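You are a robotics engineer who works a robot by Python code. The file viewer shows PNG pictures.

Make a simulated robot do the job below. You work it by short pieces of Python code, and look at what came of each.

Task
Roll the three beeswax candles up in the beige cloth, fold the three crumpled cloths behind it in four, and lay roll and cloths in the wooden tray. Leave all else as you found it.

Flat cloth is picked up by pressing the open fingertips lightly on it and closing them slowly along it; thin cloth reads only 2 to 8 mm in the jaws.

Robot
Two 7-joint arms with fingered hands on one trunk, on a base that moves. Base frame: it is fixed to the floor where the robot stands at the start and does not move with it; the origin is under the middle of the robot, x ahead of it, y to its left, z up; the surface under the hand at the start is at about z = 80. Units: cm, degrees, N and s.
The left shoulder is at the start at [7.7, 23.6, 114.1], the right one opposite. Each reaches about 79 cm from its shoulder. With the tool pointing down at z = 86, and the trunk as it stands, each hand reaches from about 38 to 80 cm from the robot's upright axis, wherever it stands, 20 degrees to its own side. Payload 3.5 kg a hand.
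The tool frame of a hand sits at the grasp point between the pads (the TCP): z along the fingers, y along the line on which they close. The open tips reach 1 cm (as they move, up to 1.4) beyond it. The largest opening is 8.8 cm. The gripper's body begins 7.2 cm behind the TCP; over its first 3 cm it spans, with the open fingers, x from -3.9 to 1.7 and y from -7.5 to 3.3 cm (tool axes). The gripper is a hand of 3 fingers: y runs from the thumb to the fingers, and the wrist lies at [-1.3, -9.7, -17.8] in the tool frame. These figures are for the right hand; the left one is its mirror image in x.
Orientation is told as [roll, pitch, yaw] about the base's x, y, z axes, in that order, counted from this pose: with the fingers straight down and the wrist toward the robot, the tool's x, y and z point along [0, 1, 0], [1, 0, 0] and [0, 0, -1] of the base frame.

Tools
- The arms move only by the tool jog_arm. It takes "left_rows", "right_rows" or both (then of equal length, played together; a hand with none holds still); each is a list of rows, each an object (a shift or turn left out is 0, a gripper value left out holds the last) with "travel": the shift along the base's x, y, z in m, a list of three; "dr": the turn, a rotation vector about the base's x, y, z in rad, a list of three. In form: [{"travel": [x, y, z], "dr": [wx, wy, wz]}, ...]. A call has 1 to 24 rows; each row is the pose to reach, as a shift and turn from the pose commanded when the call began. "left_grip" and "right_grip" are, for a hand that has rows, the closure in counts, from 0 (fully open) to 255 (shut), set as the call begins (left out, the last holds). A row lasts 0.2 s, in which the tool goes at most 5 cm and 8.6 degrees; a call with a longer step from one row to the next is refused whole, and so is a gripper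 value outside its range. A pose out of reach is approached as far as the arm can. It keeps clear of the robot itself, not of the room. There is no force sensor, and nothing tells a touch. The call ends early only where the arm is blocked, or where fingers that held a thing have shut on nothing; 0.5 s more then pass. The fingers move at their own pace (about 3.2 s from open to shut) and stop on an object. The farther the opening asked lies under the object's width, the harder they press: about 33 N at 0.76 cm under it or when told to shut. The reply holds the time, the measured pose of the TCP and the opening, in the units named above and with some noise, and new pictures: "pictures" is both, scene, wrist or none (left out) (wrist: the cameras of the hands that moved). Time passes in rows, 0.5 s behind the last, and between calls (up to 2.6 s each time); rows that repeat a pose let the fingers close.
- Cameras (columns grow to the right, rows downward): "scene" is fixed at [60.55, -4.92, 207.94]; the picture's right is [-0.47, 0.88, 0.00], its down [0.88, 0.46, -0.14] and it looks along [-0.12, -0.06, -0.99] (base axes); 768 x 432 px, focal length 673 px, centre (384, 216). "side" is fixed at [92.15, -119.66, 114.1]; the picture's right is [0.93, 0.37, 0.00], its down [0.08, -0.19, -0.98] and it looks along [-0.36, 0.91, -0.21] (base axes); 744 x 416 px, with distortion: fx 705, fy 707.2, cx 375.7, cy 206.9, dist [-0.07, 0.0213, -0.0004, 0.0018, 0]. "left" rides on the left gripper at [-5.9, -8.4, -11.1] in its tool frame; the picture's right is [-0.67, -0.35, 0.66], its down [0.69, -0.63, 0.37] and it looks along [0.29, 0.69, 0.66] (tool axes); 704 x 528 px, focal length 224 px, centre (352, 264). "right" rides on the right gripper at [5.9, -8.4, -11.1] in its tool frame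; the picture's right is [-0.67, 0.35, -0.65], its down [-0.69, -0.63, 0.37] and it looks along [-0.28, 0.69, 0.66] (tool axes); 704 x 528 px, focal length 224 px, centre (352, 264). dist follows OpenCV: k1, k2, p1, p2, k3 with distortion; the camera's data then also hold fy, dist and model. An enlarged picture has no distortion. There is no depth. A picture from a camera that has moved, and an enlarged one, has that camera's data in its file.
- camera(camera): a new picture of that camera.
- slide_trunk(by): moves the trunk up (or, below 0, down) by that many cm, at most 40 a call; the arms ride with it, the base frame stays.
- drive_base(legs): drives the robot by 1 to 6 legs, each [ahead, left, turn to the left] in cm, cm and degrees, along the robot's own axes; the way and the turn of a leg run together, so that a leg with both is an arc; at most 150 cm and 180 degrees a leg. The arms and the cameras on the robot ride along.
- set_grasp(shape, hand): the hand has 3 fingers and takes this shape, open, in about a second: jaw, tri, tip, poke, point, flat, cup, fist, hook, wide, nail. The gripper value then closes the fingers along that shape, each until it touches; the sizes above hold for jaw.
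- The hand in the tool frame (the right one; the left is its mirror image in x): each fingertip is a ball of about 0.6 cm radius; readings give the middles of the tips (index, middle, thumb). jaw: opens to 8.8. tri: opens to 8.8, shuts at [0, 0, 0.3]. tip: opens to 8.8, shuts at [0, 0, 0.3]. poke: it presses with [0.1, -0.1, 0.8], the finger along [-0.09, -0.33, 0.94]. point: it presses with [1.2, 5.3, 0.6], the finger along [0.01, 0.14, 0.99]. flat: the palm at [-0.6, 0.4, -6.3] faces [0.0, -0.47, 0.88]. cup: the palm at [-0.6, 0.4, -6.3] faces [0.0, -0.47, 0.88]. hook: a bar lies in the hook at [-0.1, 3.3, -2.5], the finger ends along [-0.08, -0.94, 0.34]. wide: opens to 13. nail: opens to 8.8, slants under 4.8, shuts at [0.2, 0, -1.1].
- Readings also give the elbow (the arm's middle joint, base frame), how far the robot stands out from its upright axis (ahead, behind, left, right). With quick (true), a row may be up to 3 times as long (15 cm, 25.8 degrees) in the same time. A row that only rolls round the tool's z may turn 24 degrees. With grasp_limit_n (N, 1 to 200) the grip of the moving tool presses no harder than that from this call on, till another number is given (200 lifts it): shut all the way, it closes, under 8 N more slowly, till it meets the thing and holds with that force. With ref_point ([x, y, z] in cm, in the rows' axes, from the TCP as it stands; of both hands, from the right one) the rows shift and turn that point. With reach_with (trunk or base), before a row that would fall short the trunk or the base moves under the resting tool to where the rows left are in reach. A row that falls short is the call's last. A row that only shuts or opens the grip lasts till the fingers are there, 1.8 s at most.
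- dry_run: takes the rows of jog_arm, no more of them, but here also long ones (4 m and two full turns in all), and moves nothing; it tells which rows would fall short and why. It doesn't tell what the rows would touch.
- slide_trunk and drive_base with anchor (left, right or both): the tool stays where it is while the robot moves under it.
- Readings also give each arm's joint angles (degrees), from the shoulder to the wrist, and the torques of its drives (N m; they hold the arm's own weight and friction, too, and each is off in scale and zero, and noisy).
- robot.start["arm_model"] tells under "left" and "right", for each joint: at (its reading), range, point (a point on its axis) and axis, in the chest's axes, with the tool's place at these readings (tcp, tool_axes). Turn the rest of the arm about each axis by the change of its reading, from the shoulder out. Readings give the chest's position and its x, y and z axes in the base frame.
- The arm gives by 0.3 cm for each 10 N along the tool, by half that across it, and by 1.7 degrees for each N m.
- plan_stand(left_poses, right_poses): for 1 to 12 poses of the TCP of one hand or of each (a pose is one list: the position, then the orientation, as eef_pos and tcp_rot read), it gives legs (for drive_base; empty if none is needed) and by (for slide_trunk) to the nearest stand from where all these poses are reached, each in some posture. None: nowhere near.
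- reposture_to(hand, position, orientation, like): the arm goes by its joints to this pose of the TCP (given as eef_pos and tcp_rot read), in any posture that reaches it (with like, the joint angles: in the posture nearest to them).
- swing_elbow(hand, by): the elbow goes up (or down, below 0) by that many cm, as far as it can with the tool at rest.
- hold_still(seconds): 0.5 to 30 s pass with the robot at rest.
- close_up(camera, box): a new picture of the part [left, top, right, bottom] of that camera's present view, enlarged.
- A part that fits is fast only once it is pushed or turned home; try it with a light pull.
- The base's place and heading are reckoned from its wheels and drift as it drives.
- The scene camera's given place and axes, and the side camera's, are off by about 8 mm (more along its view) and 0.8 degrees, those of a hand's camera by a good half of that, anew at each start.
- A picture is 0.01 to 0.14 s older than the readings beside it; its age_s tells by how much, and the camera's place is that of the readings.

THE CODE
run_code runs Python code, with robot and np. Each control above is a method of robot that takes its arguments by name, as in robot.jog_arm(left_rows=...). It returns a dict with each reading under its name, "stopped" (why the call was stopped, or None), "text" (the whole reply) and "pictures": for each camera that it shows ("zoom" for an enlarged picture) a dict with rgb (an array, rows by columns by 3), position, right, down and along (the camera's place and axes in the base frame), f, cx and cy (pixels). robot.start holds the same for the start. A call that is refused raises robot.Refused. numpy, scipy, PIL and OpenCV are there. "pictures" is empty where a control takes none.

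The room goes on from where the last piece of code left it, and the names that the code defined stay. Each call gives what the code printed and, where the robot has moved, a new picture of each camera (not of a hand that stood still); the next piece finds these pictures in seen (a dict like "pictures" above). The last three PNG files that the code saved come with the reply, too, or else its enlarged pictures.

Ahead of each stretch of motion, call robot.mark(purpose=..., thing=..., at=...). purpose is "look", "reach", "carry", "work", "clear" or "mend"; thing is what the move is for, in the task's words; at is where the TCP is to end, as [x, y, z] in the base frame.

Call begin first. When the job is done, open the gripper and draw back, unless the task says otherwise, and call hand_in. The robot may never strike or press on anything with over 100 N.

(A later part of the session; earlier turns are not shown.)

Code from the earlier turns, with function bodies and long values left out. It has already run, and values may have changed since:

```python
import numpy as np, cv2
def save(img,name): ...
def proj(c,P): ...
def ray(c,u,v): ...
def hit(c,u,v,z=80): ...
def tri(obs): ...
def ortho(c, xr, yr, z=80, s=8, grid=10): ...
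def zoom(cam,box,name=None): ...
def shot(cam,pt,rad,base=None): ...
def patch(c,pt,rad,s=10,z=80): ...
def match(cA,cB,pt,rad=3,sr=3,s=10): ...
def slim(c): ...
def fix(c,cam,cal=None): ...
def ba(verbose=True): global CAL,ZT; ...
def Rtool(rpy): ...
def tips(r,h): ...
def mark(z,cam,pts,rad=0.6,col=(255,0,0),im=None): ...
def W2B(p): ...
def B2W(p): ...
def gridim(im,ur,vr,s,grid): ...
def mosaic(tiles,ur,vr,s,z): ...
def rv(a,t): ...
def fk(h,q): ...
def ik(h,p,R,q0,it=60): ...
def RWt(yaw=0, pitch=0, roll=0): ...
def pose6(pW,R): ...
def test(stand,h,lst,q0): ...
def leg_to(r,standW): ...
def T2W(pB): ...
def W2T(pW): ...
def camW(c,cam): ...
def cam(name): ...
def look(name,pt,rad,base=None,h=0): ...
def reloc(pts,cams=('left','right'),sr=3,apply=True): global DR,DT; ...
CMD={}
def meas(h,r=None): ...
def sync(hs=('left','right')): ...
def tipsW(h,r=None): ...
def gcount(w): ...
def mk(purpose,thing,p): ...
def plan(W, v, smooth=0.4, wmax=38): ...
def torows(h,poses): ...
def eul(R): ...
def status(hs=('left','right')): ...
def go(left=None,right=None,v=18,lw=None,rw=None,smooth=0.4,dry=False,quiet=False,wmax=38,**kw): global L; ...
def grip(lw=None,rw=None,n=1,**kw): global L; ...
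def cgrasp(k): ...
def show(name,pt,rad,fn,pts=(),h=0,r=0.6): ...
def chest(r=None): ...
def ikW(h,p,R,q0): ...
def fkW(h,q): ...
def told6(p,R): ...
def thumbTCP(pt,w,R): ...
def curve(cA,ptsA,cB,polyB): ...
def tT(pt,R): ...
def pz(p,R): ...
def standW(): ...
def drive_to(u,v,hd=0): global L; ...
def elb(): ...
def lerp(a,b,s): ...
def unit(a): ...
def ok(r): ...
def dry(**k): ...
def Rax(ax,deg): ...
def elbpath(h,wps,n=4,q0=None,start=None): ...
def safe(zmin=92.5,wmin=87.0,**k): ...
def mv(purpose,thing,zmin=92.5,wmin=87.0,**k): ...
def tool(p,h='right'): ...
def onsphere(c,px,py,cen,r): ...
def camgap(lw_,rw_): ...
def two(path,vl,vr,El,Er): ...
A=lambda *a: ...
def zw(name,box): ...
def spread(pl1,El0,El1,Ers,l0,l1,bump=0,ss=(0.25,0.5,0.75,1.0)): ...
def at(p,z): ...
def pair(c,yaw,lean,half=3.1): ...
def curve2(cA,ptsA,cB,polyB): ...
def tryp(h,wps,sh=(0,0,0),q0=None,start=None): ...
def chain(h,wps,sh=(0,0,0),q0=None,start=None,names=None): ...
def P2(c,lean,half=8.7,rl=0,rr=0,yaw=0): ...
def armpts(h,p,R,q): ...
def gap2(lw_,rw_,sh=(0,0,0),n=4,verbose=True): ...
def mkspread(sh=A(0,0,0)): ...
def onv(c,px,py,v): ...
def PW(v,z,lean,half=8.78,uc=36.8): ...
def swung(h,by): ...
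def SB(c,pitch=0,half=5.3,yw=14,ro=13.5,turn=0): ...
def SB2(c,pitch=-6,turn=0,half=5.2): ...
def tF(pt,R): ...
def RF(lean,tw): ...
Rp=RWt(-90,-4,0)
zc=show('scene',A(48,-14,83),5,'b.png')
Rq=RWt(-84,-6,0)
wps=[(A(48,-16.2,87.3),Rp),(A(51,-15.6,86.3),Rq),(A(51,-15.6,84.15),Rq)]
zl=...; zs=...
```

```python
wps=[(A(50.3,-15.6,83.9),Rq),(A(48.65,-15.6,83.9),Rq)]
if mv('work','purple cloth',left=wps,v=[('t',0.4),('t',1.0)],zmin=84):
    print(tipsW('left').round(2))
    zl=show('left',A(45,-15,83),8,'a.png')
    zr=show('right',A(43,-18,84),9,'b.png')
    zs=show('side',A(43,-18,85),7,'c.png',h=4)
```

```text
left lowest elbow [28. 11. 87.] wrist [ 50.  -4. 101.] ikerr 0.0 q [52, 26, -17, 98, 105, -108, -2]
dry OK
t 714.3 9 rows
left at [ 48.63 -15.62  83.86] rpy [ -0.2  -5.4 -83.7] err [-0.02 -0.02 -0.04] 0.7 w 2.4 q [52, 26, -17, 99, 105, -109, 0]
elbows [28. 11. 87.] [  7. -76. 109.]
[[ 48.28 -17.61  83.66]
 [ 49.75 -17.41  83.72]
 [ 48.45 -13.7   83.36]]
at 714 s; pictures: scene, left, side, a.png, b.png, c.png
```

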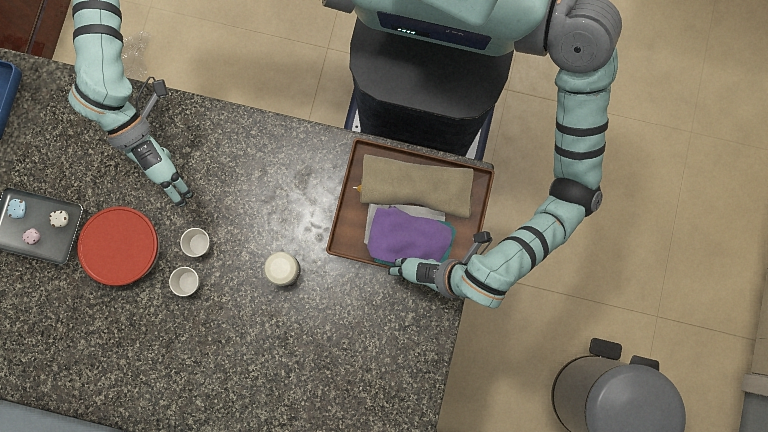

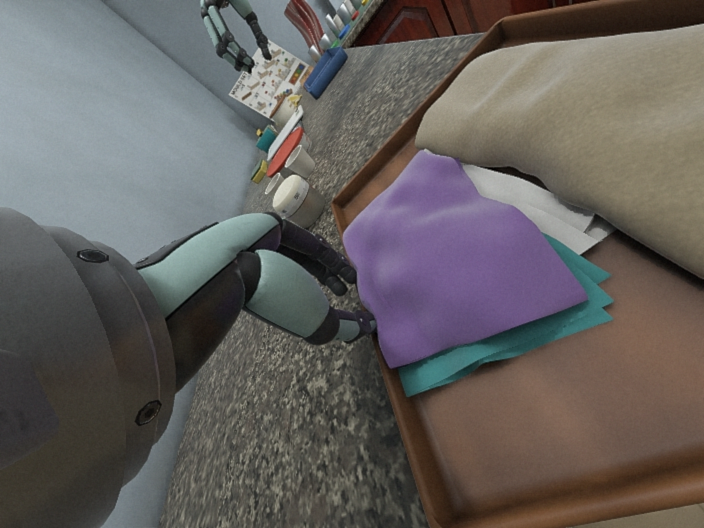

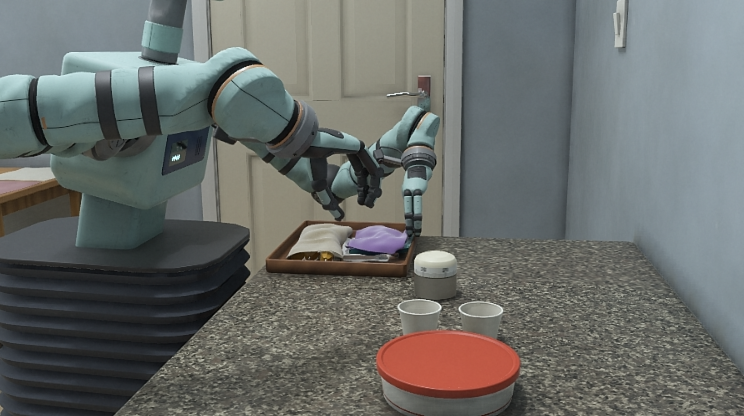

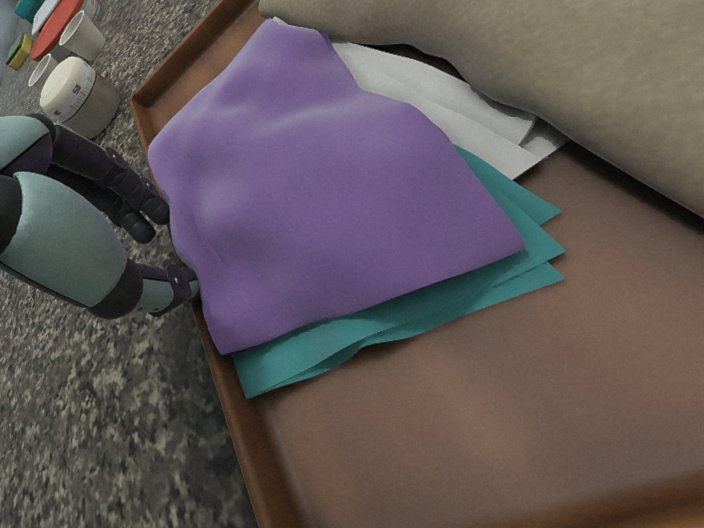

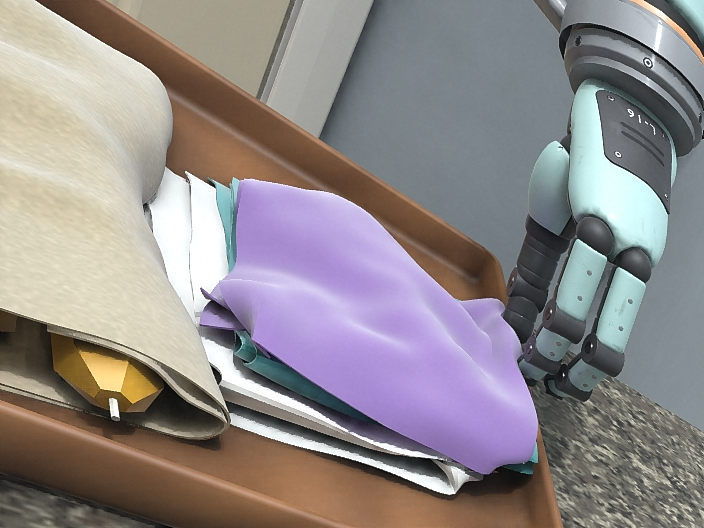

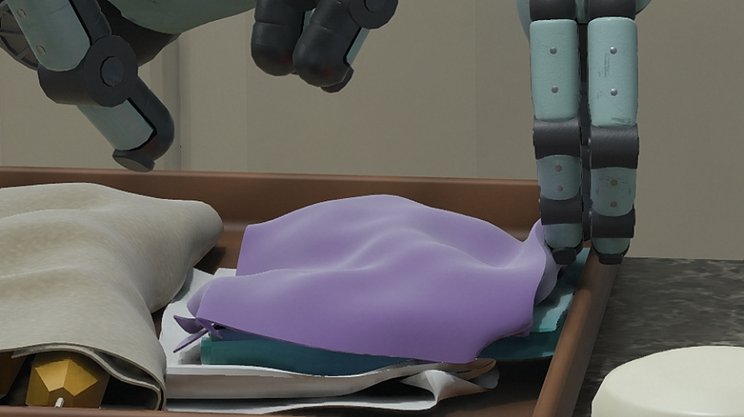

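```python
mk('reach','purple cloth',A(44,-16.3,87.6))
wps=[(A(49.4,-15.6,84.4),Rq),(A(49.0,-15.6,87.6),Rq),(A(44.0,-16.0,87.6),Rp)]
if mv('reach','purple cloth',left=wps,v=[('t',0.4),('t',0.6),('t',0.8)],lw=5.2,zmin=84):
    print(tipsW('left').round(2))
    z_=look('scene',A(42,-17,84.5),10)
    save(gridim(ortho(z_,(33,53),(-30,-4),z=84,s=36,grid=0),(33,53),(-30,-4),36,2),'a.png')
    zr=show('right',A(43,-18,84),9,'b.png')
    zs=show('side',A(43,-18,85),7,'c.png',h=4)
```

```text
left lowest elbow [28. 10. 87.] wrist [ 49.  -4. 101.] ikerr 0.0 q [54, 31, -20, 108, 114, -113, 8]
dry OK
t 717.0 11 rows
left at [ 44.03 -16.03  87.55] rpy [ -0.   -3.6 -89.6] err [ 0.03 -0.03 -0.05] 0.6 w 5.12 q [55, 31, -21, 109, 114, -113, 9]
elbows [29. 13. 89.] [  7. -76. 109.]
[[ 43.54 -19.26  87.35]
 [ 44.94 -19.11  87.26]
 [ 43.98 -12.92  87.04]]
at 717 s; pictures: scene, left, side, a.png, b.png, c.png
```

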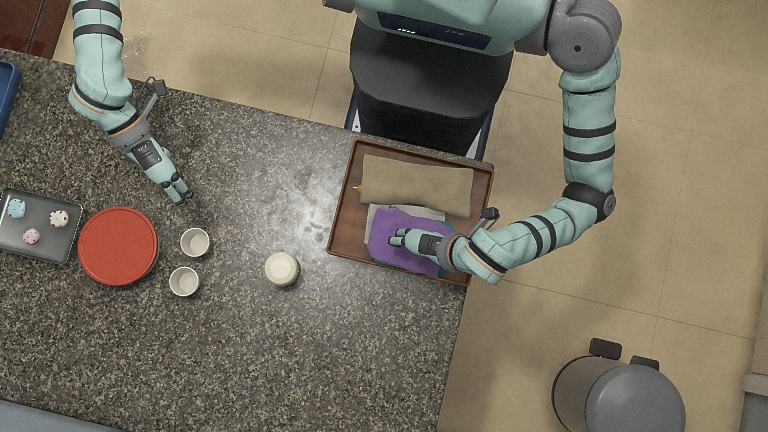

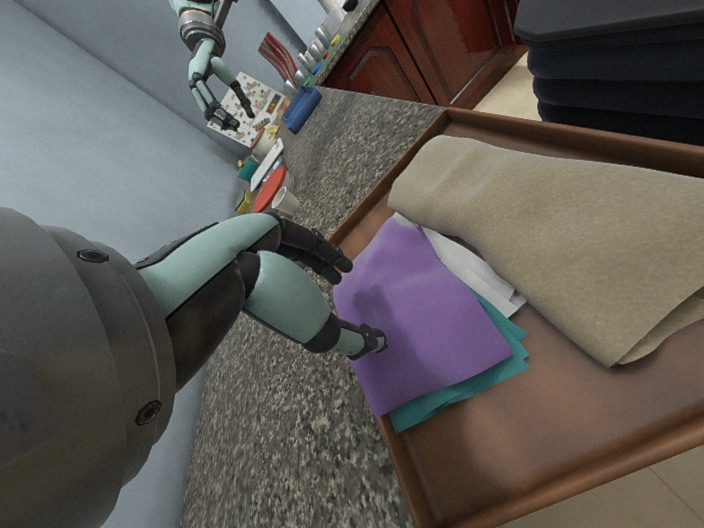

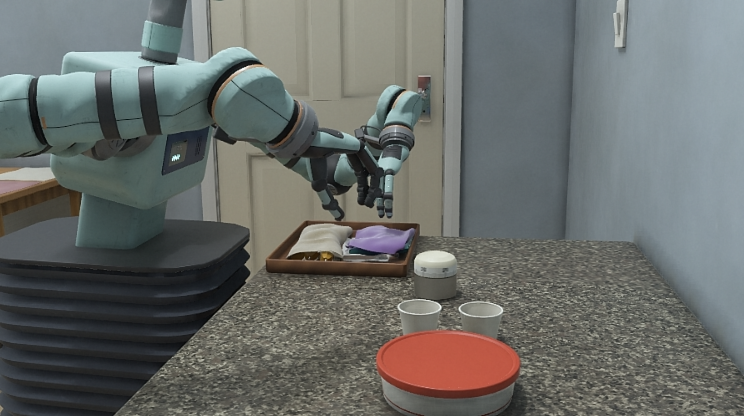

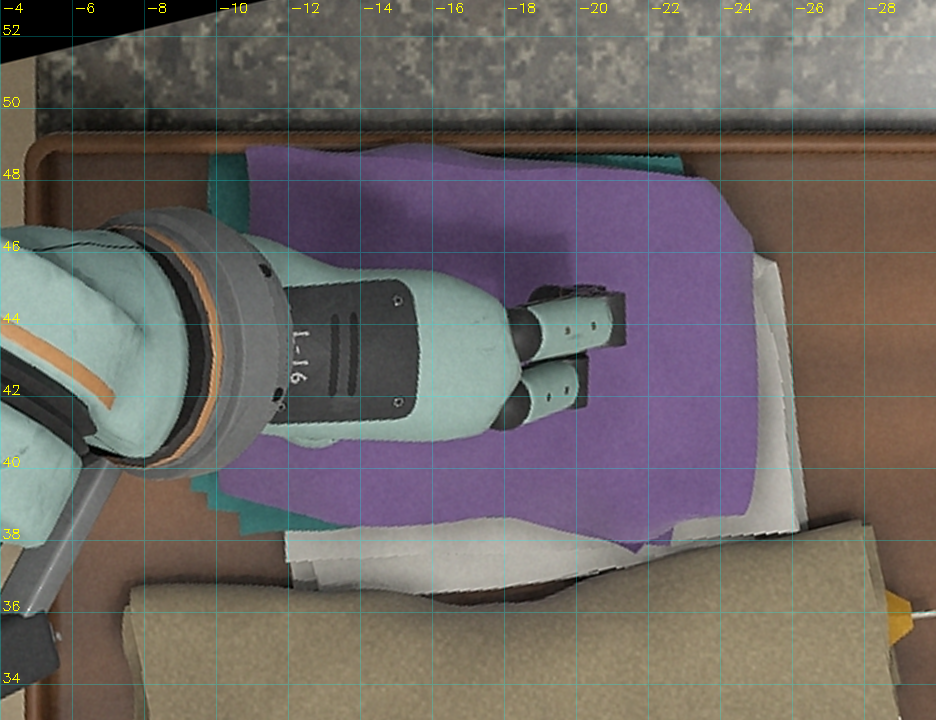

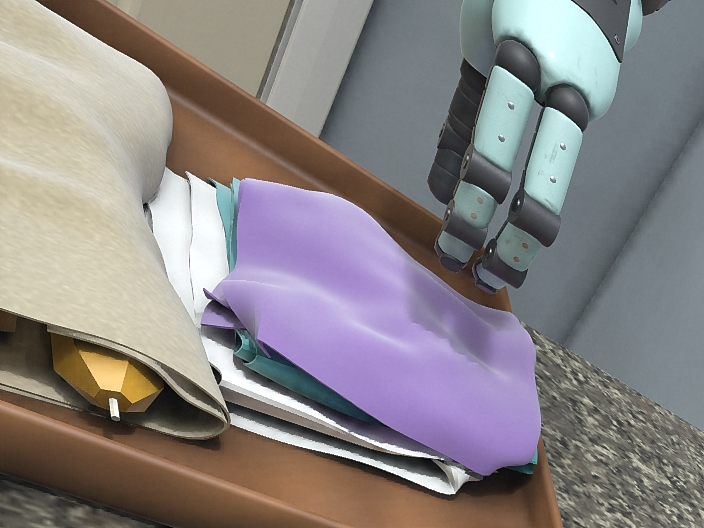

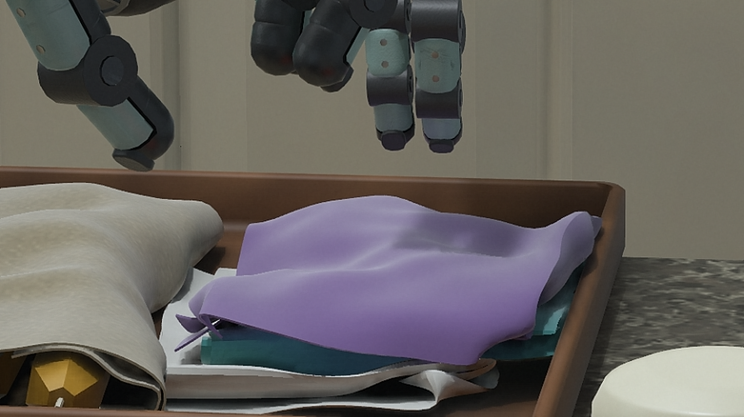

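```python
wps=[(A(43.0,-15.8,85.4),Rp),(A(42.1,-15.8,83.35),Rp),(A(41.0,-15.8,83.25),Rp),(A(40.9,-15.8,87.0),Rp)]
if mv('work','purple cloth',left=wps,v=[('t',0.4),('t',0.6),('t',0.6),('t',0.6)],zmin=84):
    z_=look('scene',A(42,-17,84.5),10)
    save(gridim(ortho(z_,(33,53),(-30,-4),z=84,s=36,grid=0),(33,53),(-30,-4),36,2),'a.png')
    zr=show('right',A(43,-18,84),9,'b.png')
    zs=show('side',A(43,-18,85),7,'c.png',h=4)
```

```text
left lowest elbow [25. 13. 85.] wrist [ 42.  -5. 100.] ikerr 0.0 q [51, 32, -21, 116, 113, -112, 11]
dry OK
t 719.9 13 rows
left at [ 40.86 -15.86  86.99] rpy [ -0.   -3.6 -89.6] err [-0.04 -0.06 -0.01] 0.6 w 5.3 q [51, 32, -21, 116, 113, -112, 12]
elbows [27. 14. 88.] [  7. -76. 109.]
at 720 s; pictures: scene, left, side, a.png, b.png, c.png
```

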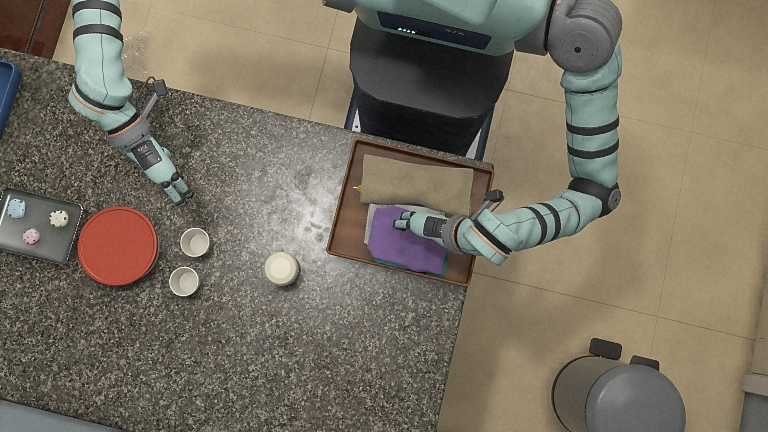

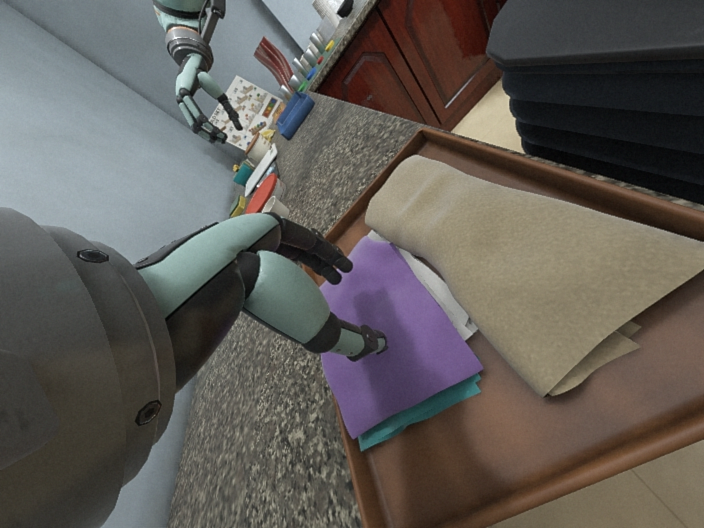

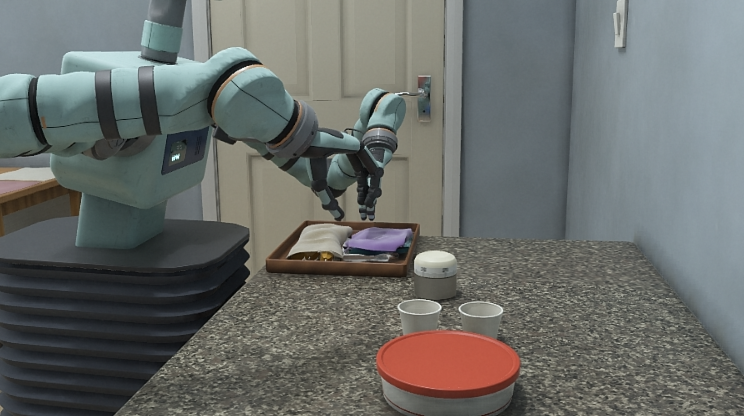

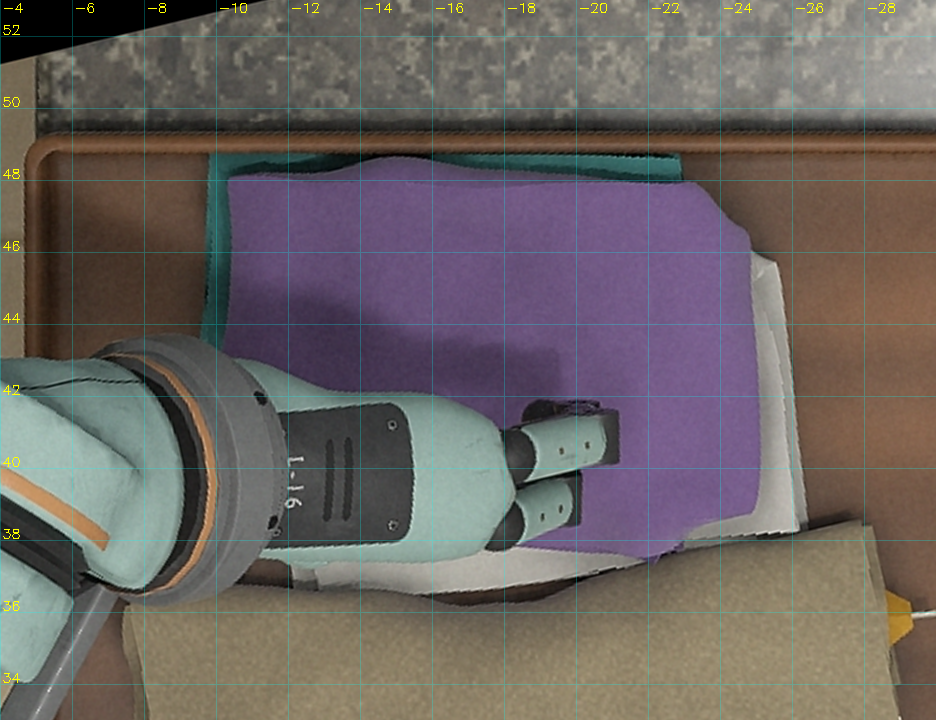

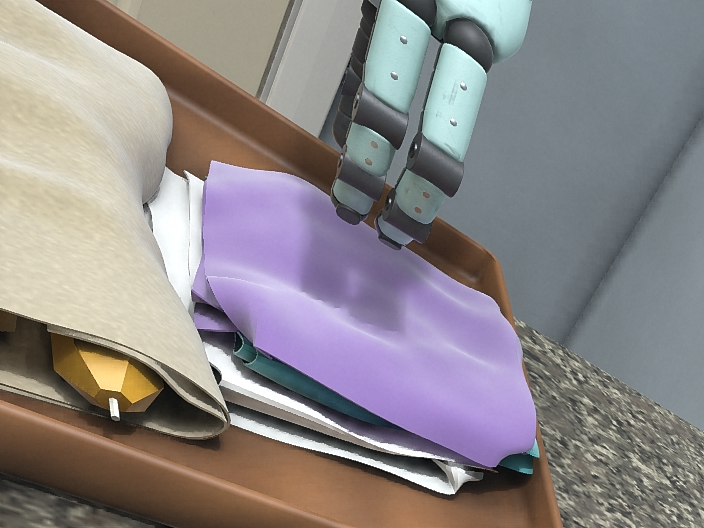

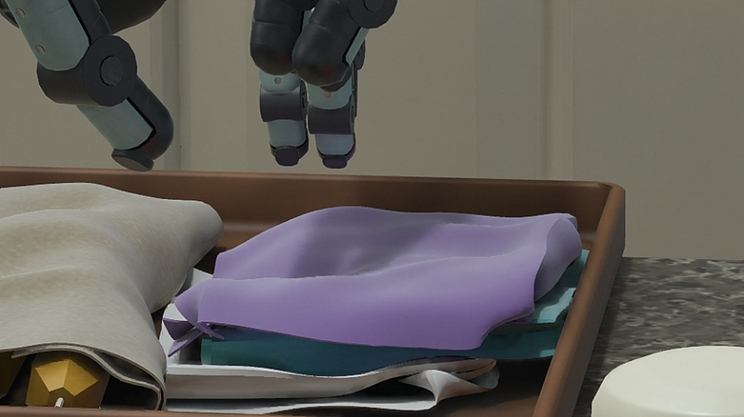

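```python
zr=show('right',A(32,-28,82),6,'a.png')
zs=show('side',A(32,-28,82),4,'b.png',h=2)
zc=show('scene',A(32,-24,82),7,'c.png')
```

```text
at 720 s; pictures: a.png, b.png, c.png
```

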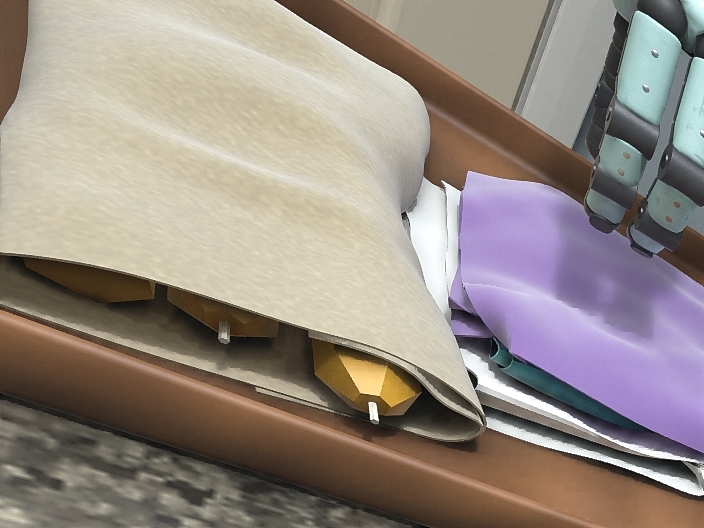

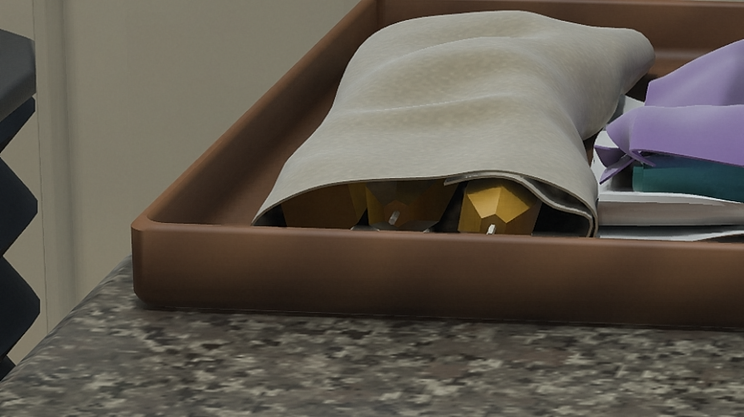

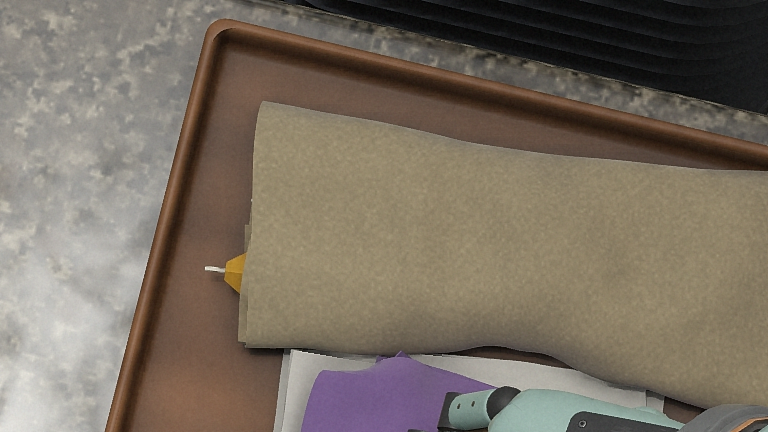

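```python
print('wick tip',tri([(zr,375,421),(zs,490,233),(zc,206,269)]))
print('cone top',tri([(zr,372,404),(zs,494,225),(zc,225,271)]))
print('cloth edge above',tri([(zr,385,349),(zc,247,272)]), tri([(zs,500,173),(zc,247,272)]))
print('wick2',tri([(zr,225,340),(zs,391,221)]))
print('rim',hit(zc,165,262,82.3).round(2),hit(zc,152,259,82.3).round(2))
for pit in (25,30):
    Rt=RWt(-90,pit,0)
    wps=[(A(38,-22,90),RWt(-90,12,0)),(A(35.4,-26.6,87.5),Rt),(A(35.4,-26.6,84.5),Rt),(A(35.4,-24.5,84.5),Rt)]
    chain('left',wps); print(dry(left=wps))
```

```text
wick tip (array([ 35.65404228, -30.23527883,  81.81666735]), [0.12, 0.11, 0.05])
cone top (array([ 35.57450946, -29.49538931,  81.8317024 ]), [0.12, 0.11, 0.03])
cloth edge above (array([ 35.58817632, -28.53077843,  83.10945587]), [0.05, 0.05]) (array([ 35.6200495 , -28.54104215,  83.15019514]), [0.03, 0.03])
wick2 (array([ 32.69346025, -29.50822786,  81.94821732]), [0.02, 0.02])
rim [ 35.86 -31.74  82.3 ] [ 35.87 -32.25  82.3 ]
l 0 [ 38. -22.  90.] err 0.0 q [72, 29, -40, 114, 115, -119, 36] elb [34.  8. 95.] wr [ 39. -16. 109.]
l 1 [ 35. -27.  88.] err 0.0 q [82, 20, -54, 106, 116, -123, 47] elb [36.  2. 98.] wr [ 37. -25. 108.]
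l 2 [ 35. -27.  84.] err 0.0 q [78, 19, -55, 105, 110, -122, 44] elb [35.  2. 96.] wr [ 37. -25. 105.]
l 3 [ 35. -24.  84.] err 0.0 q [76, 22, -54, 109, 112, -122, 44] elb [35.  4. 96.] wr [ 37. -23. 105.]
OK
l 0 [ 38. -22.  90.] err 0.0 q [72, 29, -40, 114, 115, -119, 36] elb [34.  8. 95.] wr [ 39. -16. 109.]
l 1 [ 35. -27.  88.] err 0.0 q [86, 19, -58, 103, 119, -125, 49] elb [ 37.   1. 100.] wr [ 37. -27. 108.]
l 2 [ 35. -27.  84.] err 0.0 q [82, 18, -59, 102, 114, -124, 47] elb [36.  1. 97.] wr [ 37. -27. 105.]
l 3 [ 35. -24.  84.] err 0.0 q [80, 21, -58, 106, 115, -124, 47] elb [36.  3. 97.] wr [ 37. -25. 105.]
OK
at 720 s; pictures: scene, side
```

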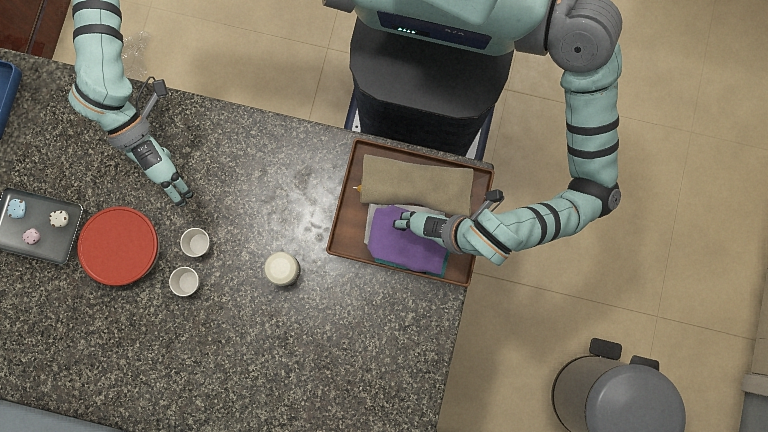

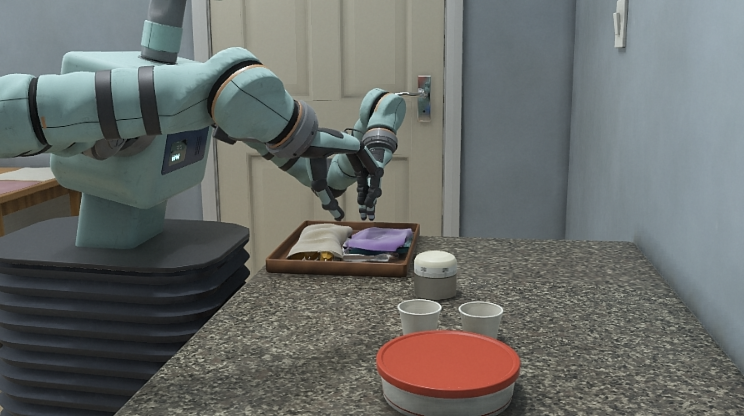

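```python
Rt=RWt(-90,18,0)
ft=np.array([0.2,4.75,0.25])
def FT(u,v,z): return (A(u,v,z)-Rt@ft,Rt)
print(FT(35.6,-30.6,84.2)[0])
wps=[(A(38,-21.5,89.3),RWt(-90,8,0)),FT(35.6,-30.5,86.6),FT(35.6,-30.6,84.2)]
if mv('reach','beeswax candle',left=wps,lw=8.6,zmin=86):
    tp=tipsW('left'); print(tp.round(2))
    zr=show('right',A(35,-30,83),5,'a.png')
    zl=show('left',A(35,-29,83),6,'b.png')
    zc=show('scene',A(35,-29,82),5,'c.png',pts=[at(t,82) for t in tp])
```

```text
[ 35.4        -26.1597358   85.90559485]
left lowest elbow [29. 13. 89.] wrist [ 41.  -7. 105.] ikerr 0.0 q [74, 21, -50, 110, 109, -120, 41]
dry OK
t 721.8 7 rows
left at [ 35.38 -26.21  85.91] rpy [  0.1  18.2 -89.7] err [-0.02 -0.06  0.  ] 0.4 w 8.18 q [74, 22, -50, 111, 109, -119, 43]
elbows [35.  4. 95.] [  7. -76. 109.]
[[ 34.93 -30.67  84.15]
 [ 36.28 -30.65  84.06]
 [ 35.35 -21.44  87.33]]
at 722 s; pictures: scene, left, side, a.png, b.png, c.png
```

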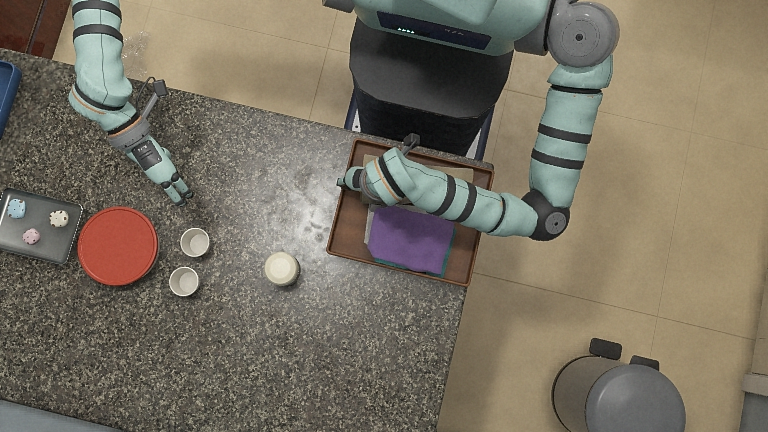

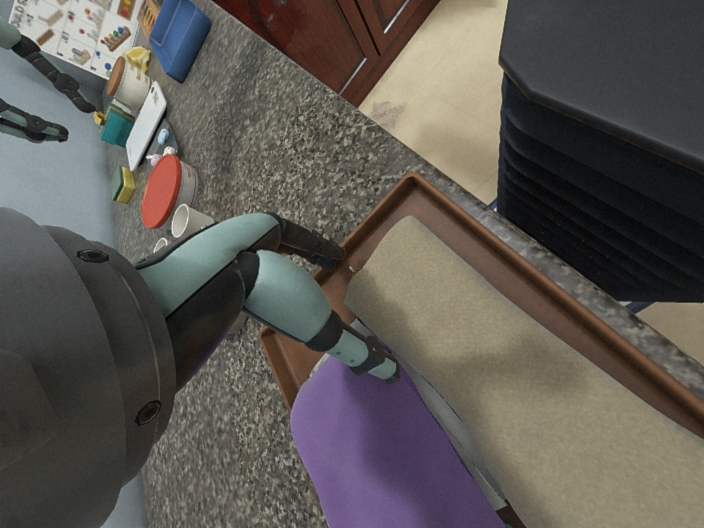

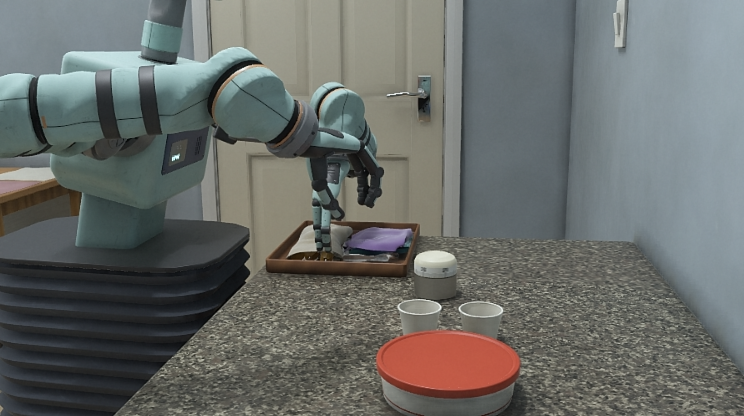

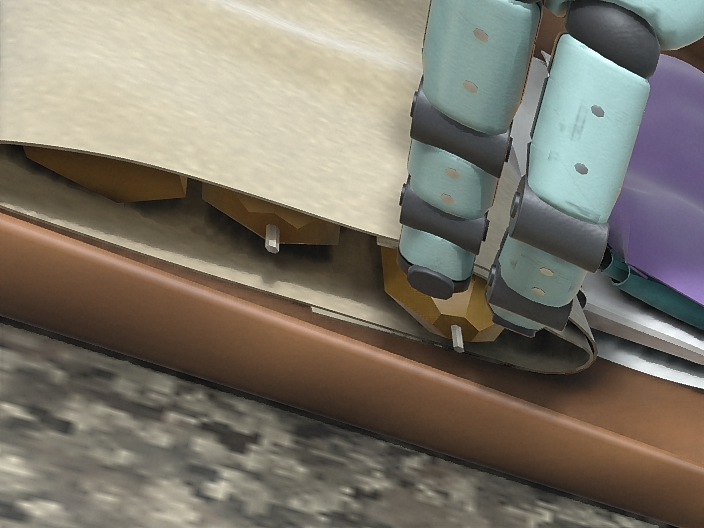

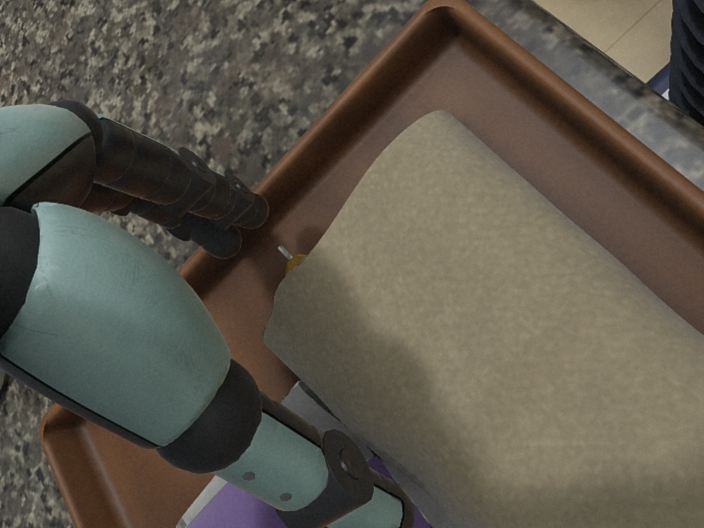

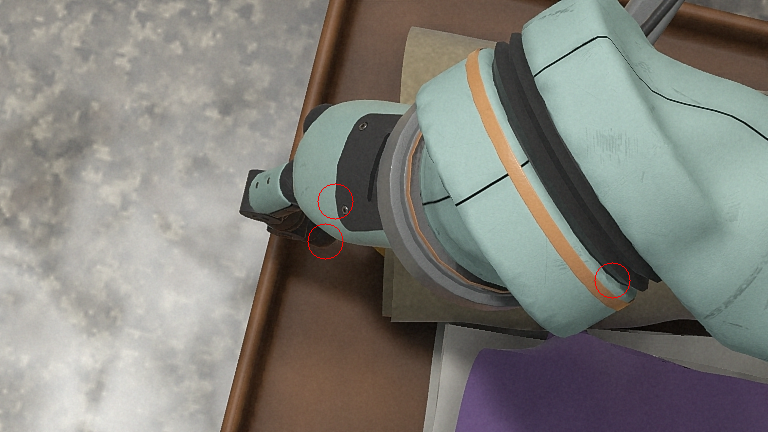

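```python
print('wick',tri([(zl,280,247),(zr,460,349)]), hit(zl,280,247,81.82).round(2))
print('rim',hit(zl,215,290,82.3).round(2),hit(zl,300,183,82.3).round(2))
print([proj(zr,t).round() for t in tp],[proj(zl,t).round() for t in tp])
print('DIP mid',onv(zr,535,312,-31.9).round(2), 'tip',onv(zr,515,320,-30.9).round(2))
```

```text
wick (array([ 35.74963155, -30.20106969,  81.65752966]), [0.08, 0.08]) [ 35.78 -30.12  81.82]
rim [ 38.57 -30.52  82.3 ] [ 33.66 -31.03  82.3 ]
[array([440., 261.]), array([521., 298.]), array([520., -33.])] [array([250., 206.]), array([225., 237.]), array([380., 505.])]
DIP mid [ 36.42 -31.9   84.7 ] tip [ 36.28 -30.9   83.57]
at 722 s; pictures: none, as the robot has not moved
```

```python
Rt=RWt(-90,15,0); ft=np.array([0.2,4.8,0.33])
wps=[FT(35.72,-30.4,82.8),FT(35.72,-30.0,82.25),FT(35.72,-28.7,82.2)]
if mv('work','beeswax candle',left=wps,v=[('t',0.6),('t',0.4),('t',1.0)],zmin=86):
    tp=tipsW('left'); print(tp.round(2))
    zr=show('right',A(35,-30,83),5,'a.png')
    zl=show('left',A(35,-29,83),6,'b.png')
    zc=show('scene',A(35,-22,82),12,'c.png')
```

```text
left lowest elbow [32.  6. 91.] wrist [ 37. -19. 103.] ikerr 0.0 q [66, 24, -47, 114, 104, -117, 36]
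dry OK
t 724.6 12 rows
left at [ 35.47 -24.19  83.77] rpy [  0.1  15.5 -89.6] err [-0.05 -0.05  0.01] 0.6 w 8.18 q [67, 24, -47, 115, 105, -118, 38]
elbows [33.  6. 92.] [  7. -76. 109.]
[[ 35.03 -28.73  82.22]
 [ 36.41 -28.84  82.1 ]
 [ 35.43 -19.36  84.97]]
at 725 s; pictures: scene, left, side, a.png, b.png, c.png
```

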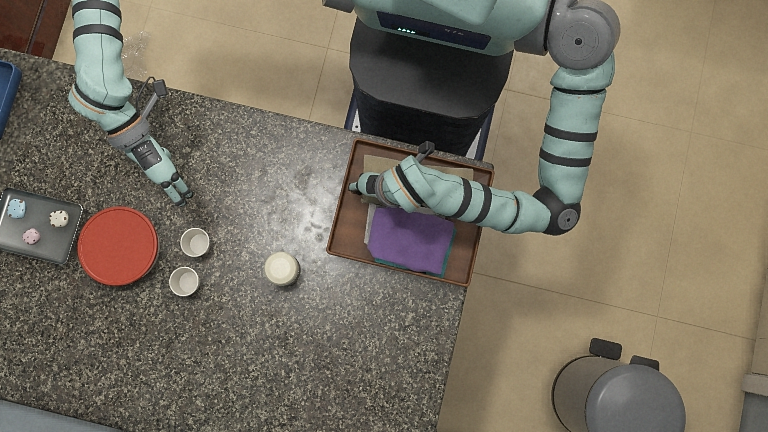

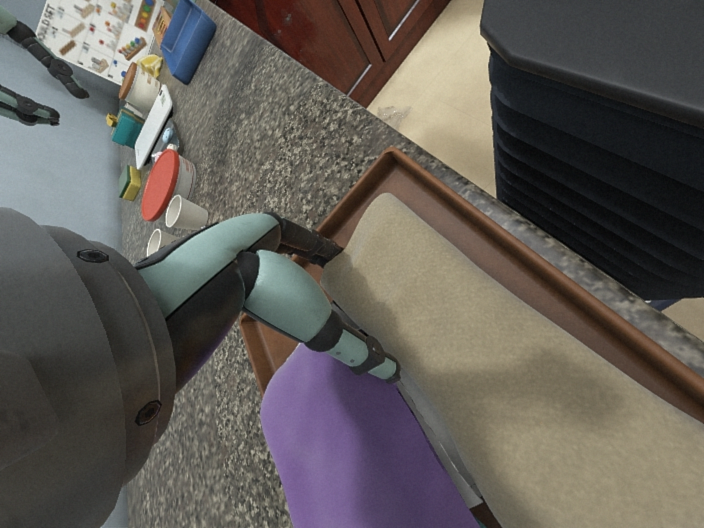

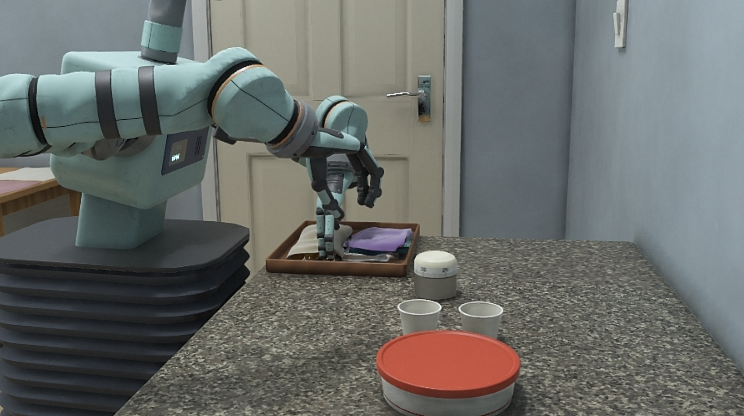

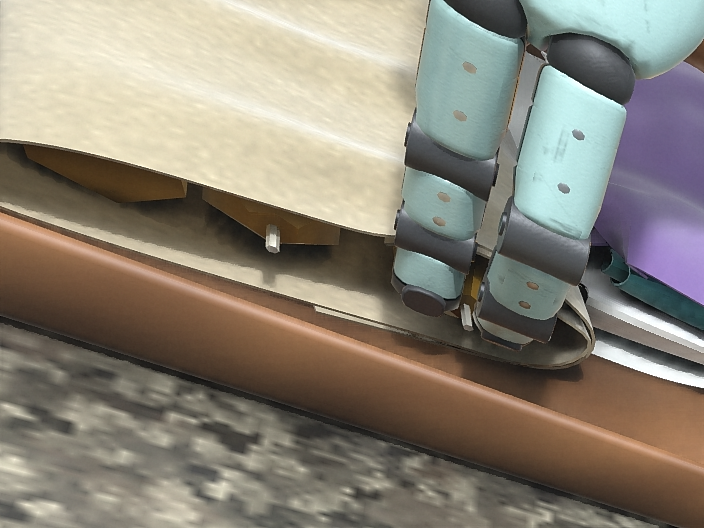

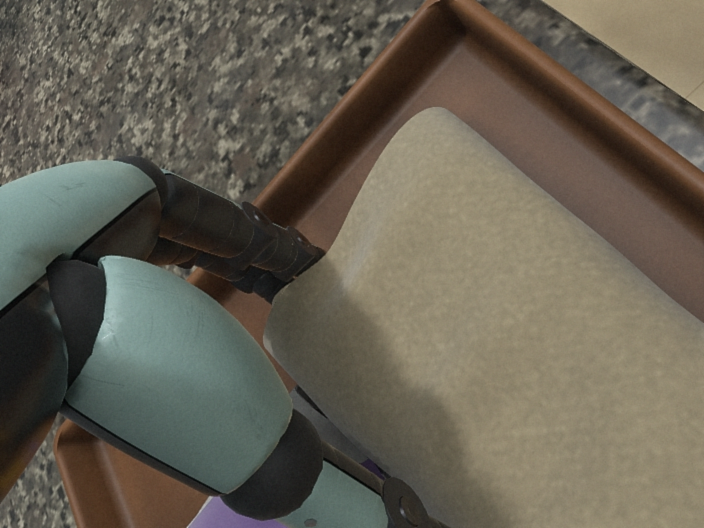

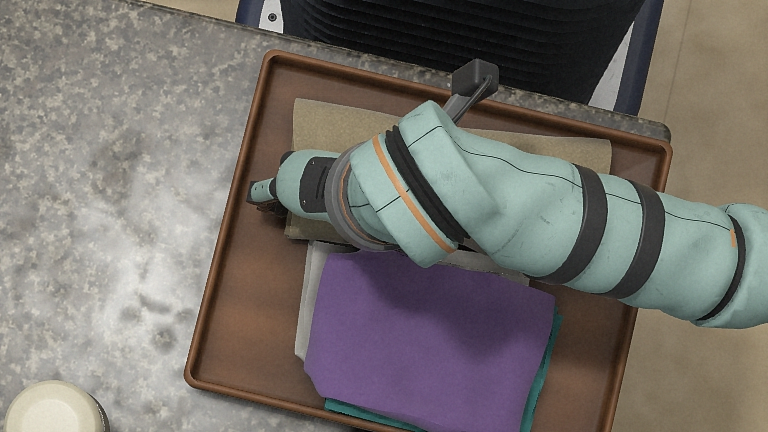

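```python
lw_=[FT(35.72,-29.8,82.6),FT(35.72,-30.3,85.5),(A(36,-22,94),RWt(-85,10,0)),(A(37,3,100),RWt(-65,0,0))]
pr,Rr=CMD['right']
rw_=[(pr,Rr),(pr,Rr),(A(42,-57,99),RWt(45,-14,0)),(A(36,-56,102),RWt(45,-8,0))]
chain('left',lw_); chain('right',rw_); print(dry(left=lw_,right=rw_))
```

```text
l 0 [ 36. -25.  84.] err 0.0 q [67, 22, -47, 113, 104, -118, 37] elb [33.  5. 92.] wr [ 37. -20. 104.]
l 1 [ 36. -26.  87.] err 0.0 q [72, 22, -47, 113, 109, -119, 40] elb [34.  5. 94.] wr [ 37. -21. 107.]
l 2 [ 36. -22.  94.] err 0.0 q [77, 32, -39, 120, 119, -118, 46] elb [35.  9. 98.] wr [ 37. -15. 113.]
l 3 [ 37.   3. 100.] err 0.0 q [41, 69, 9, 127, 141, -114, 30] elb [19. 29. 99.] wr [ 34.  12. 118.]
r 0 [ 45. -57.  97.] err 0.0 q [-5, 94, 23, 110, 138, -51, -22] elb [  8. -76. 109.] wr [ 35. -68. 111.]
r 1 [ 45. -57.  97.] err 0.0 q [-5, 94, 23, 110, 138, -51, -22] elb [  8. -76. 109.] wr [ 35. -68. 111.]
r 2 [ 42. -57.  99.] err 0.0 q [-13, 92, 37, 114, 136, -61, -12] elb [  6. -76. 109.] wr [ 33. -68. 114.]
r 3 [ 36. -56. 102.] err 0.0 q [-21, 88, 56, 123, 138, -77, 5] elb [  4. -76. 108.] wr [ 28. -65. 118.]
OK
at 725 s; pictures: scene, side
```

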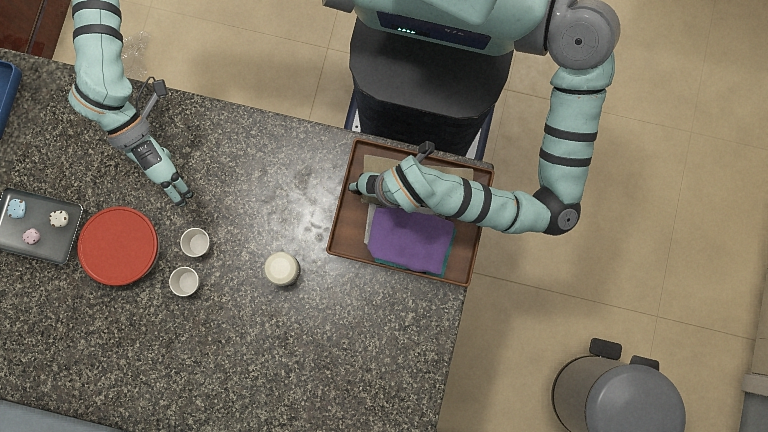

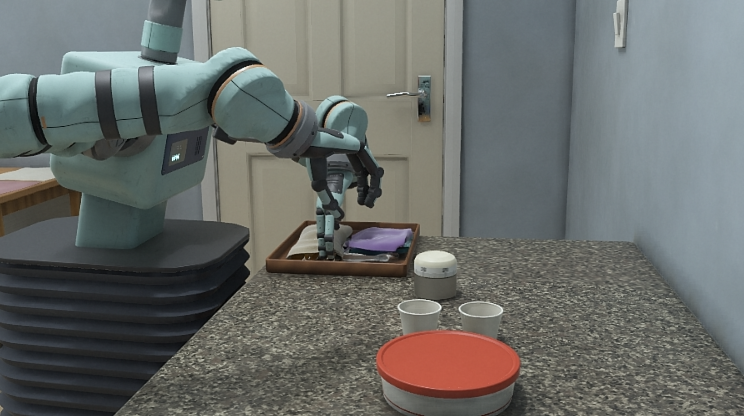

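```python
lw_[-1]=(A(36,6,97),RWt(-75,-8,0))
if safe(86,87,left=lw_,right=rw_):
    mk('clear','roll and cloths',lw_[-1][0])
    go(left=lw_,right=rw_,v=[('t',0.4),('t',0.4),('t',0.8),('t',1.8)],lw=8.8,rw=8.8); elb()
    z_=look('scene',A(38,-18,83),19)
    save(gridim(ortho(z_,(23,53),(-36,-1),z=83,s=26,grid=0),(23,53),(-36,-1),26,5),'a.png')
    zl=show('left',A(37,-10,82),11,'b.png')
    zr=show('right',A(37,-26,82),11,'c.png')
```

```text
left lowest elbow [33.  6. 91.] wrist [ 37. -20. 104.] ikerr 0.0 q [27, 63, 20, 124, 146, -114, 10]
right lowest elbow [  4. -76. 108.] wrist [ 35. -68. 111.] ikerr 0.0 q [-21, 88, 56, 123, 138, -77, 5]
dry OK
t 729.3 19 rows
left at [35.96  5.98 97.  ] rpy [ -0.1  -7.7 -74.9] err [-0.04 -0.02 -0.  ] 0.3 w 8.7 q [28, 61, 21, 124, 148, -118, 13]
right at [ 35.93 -55.98 102.05] rpy [-0.1 -8.1 45. ] err [-0.07  0.02  0.05] 0.1 w 13.0 q [-20, 87, 57, 124, 138, -78, 6]
elbows [15. 28. 94.] [  3. -76. 108.]
at 729 s; pictures: scene, right, left, side, a.png, b.png, c.png
```

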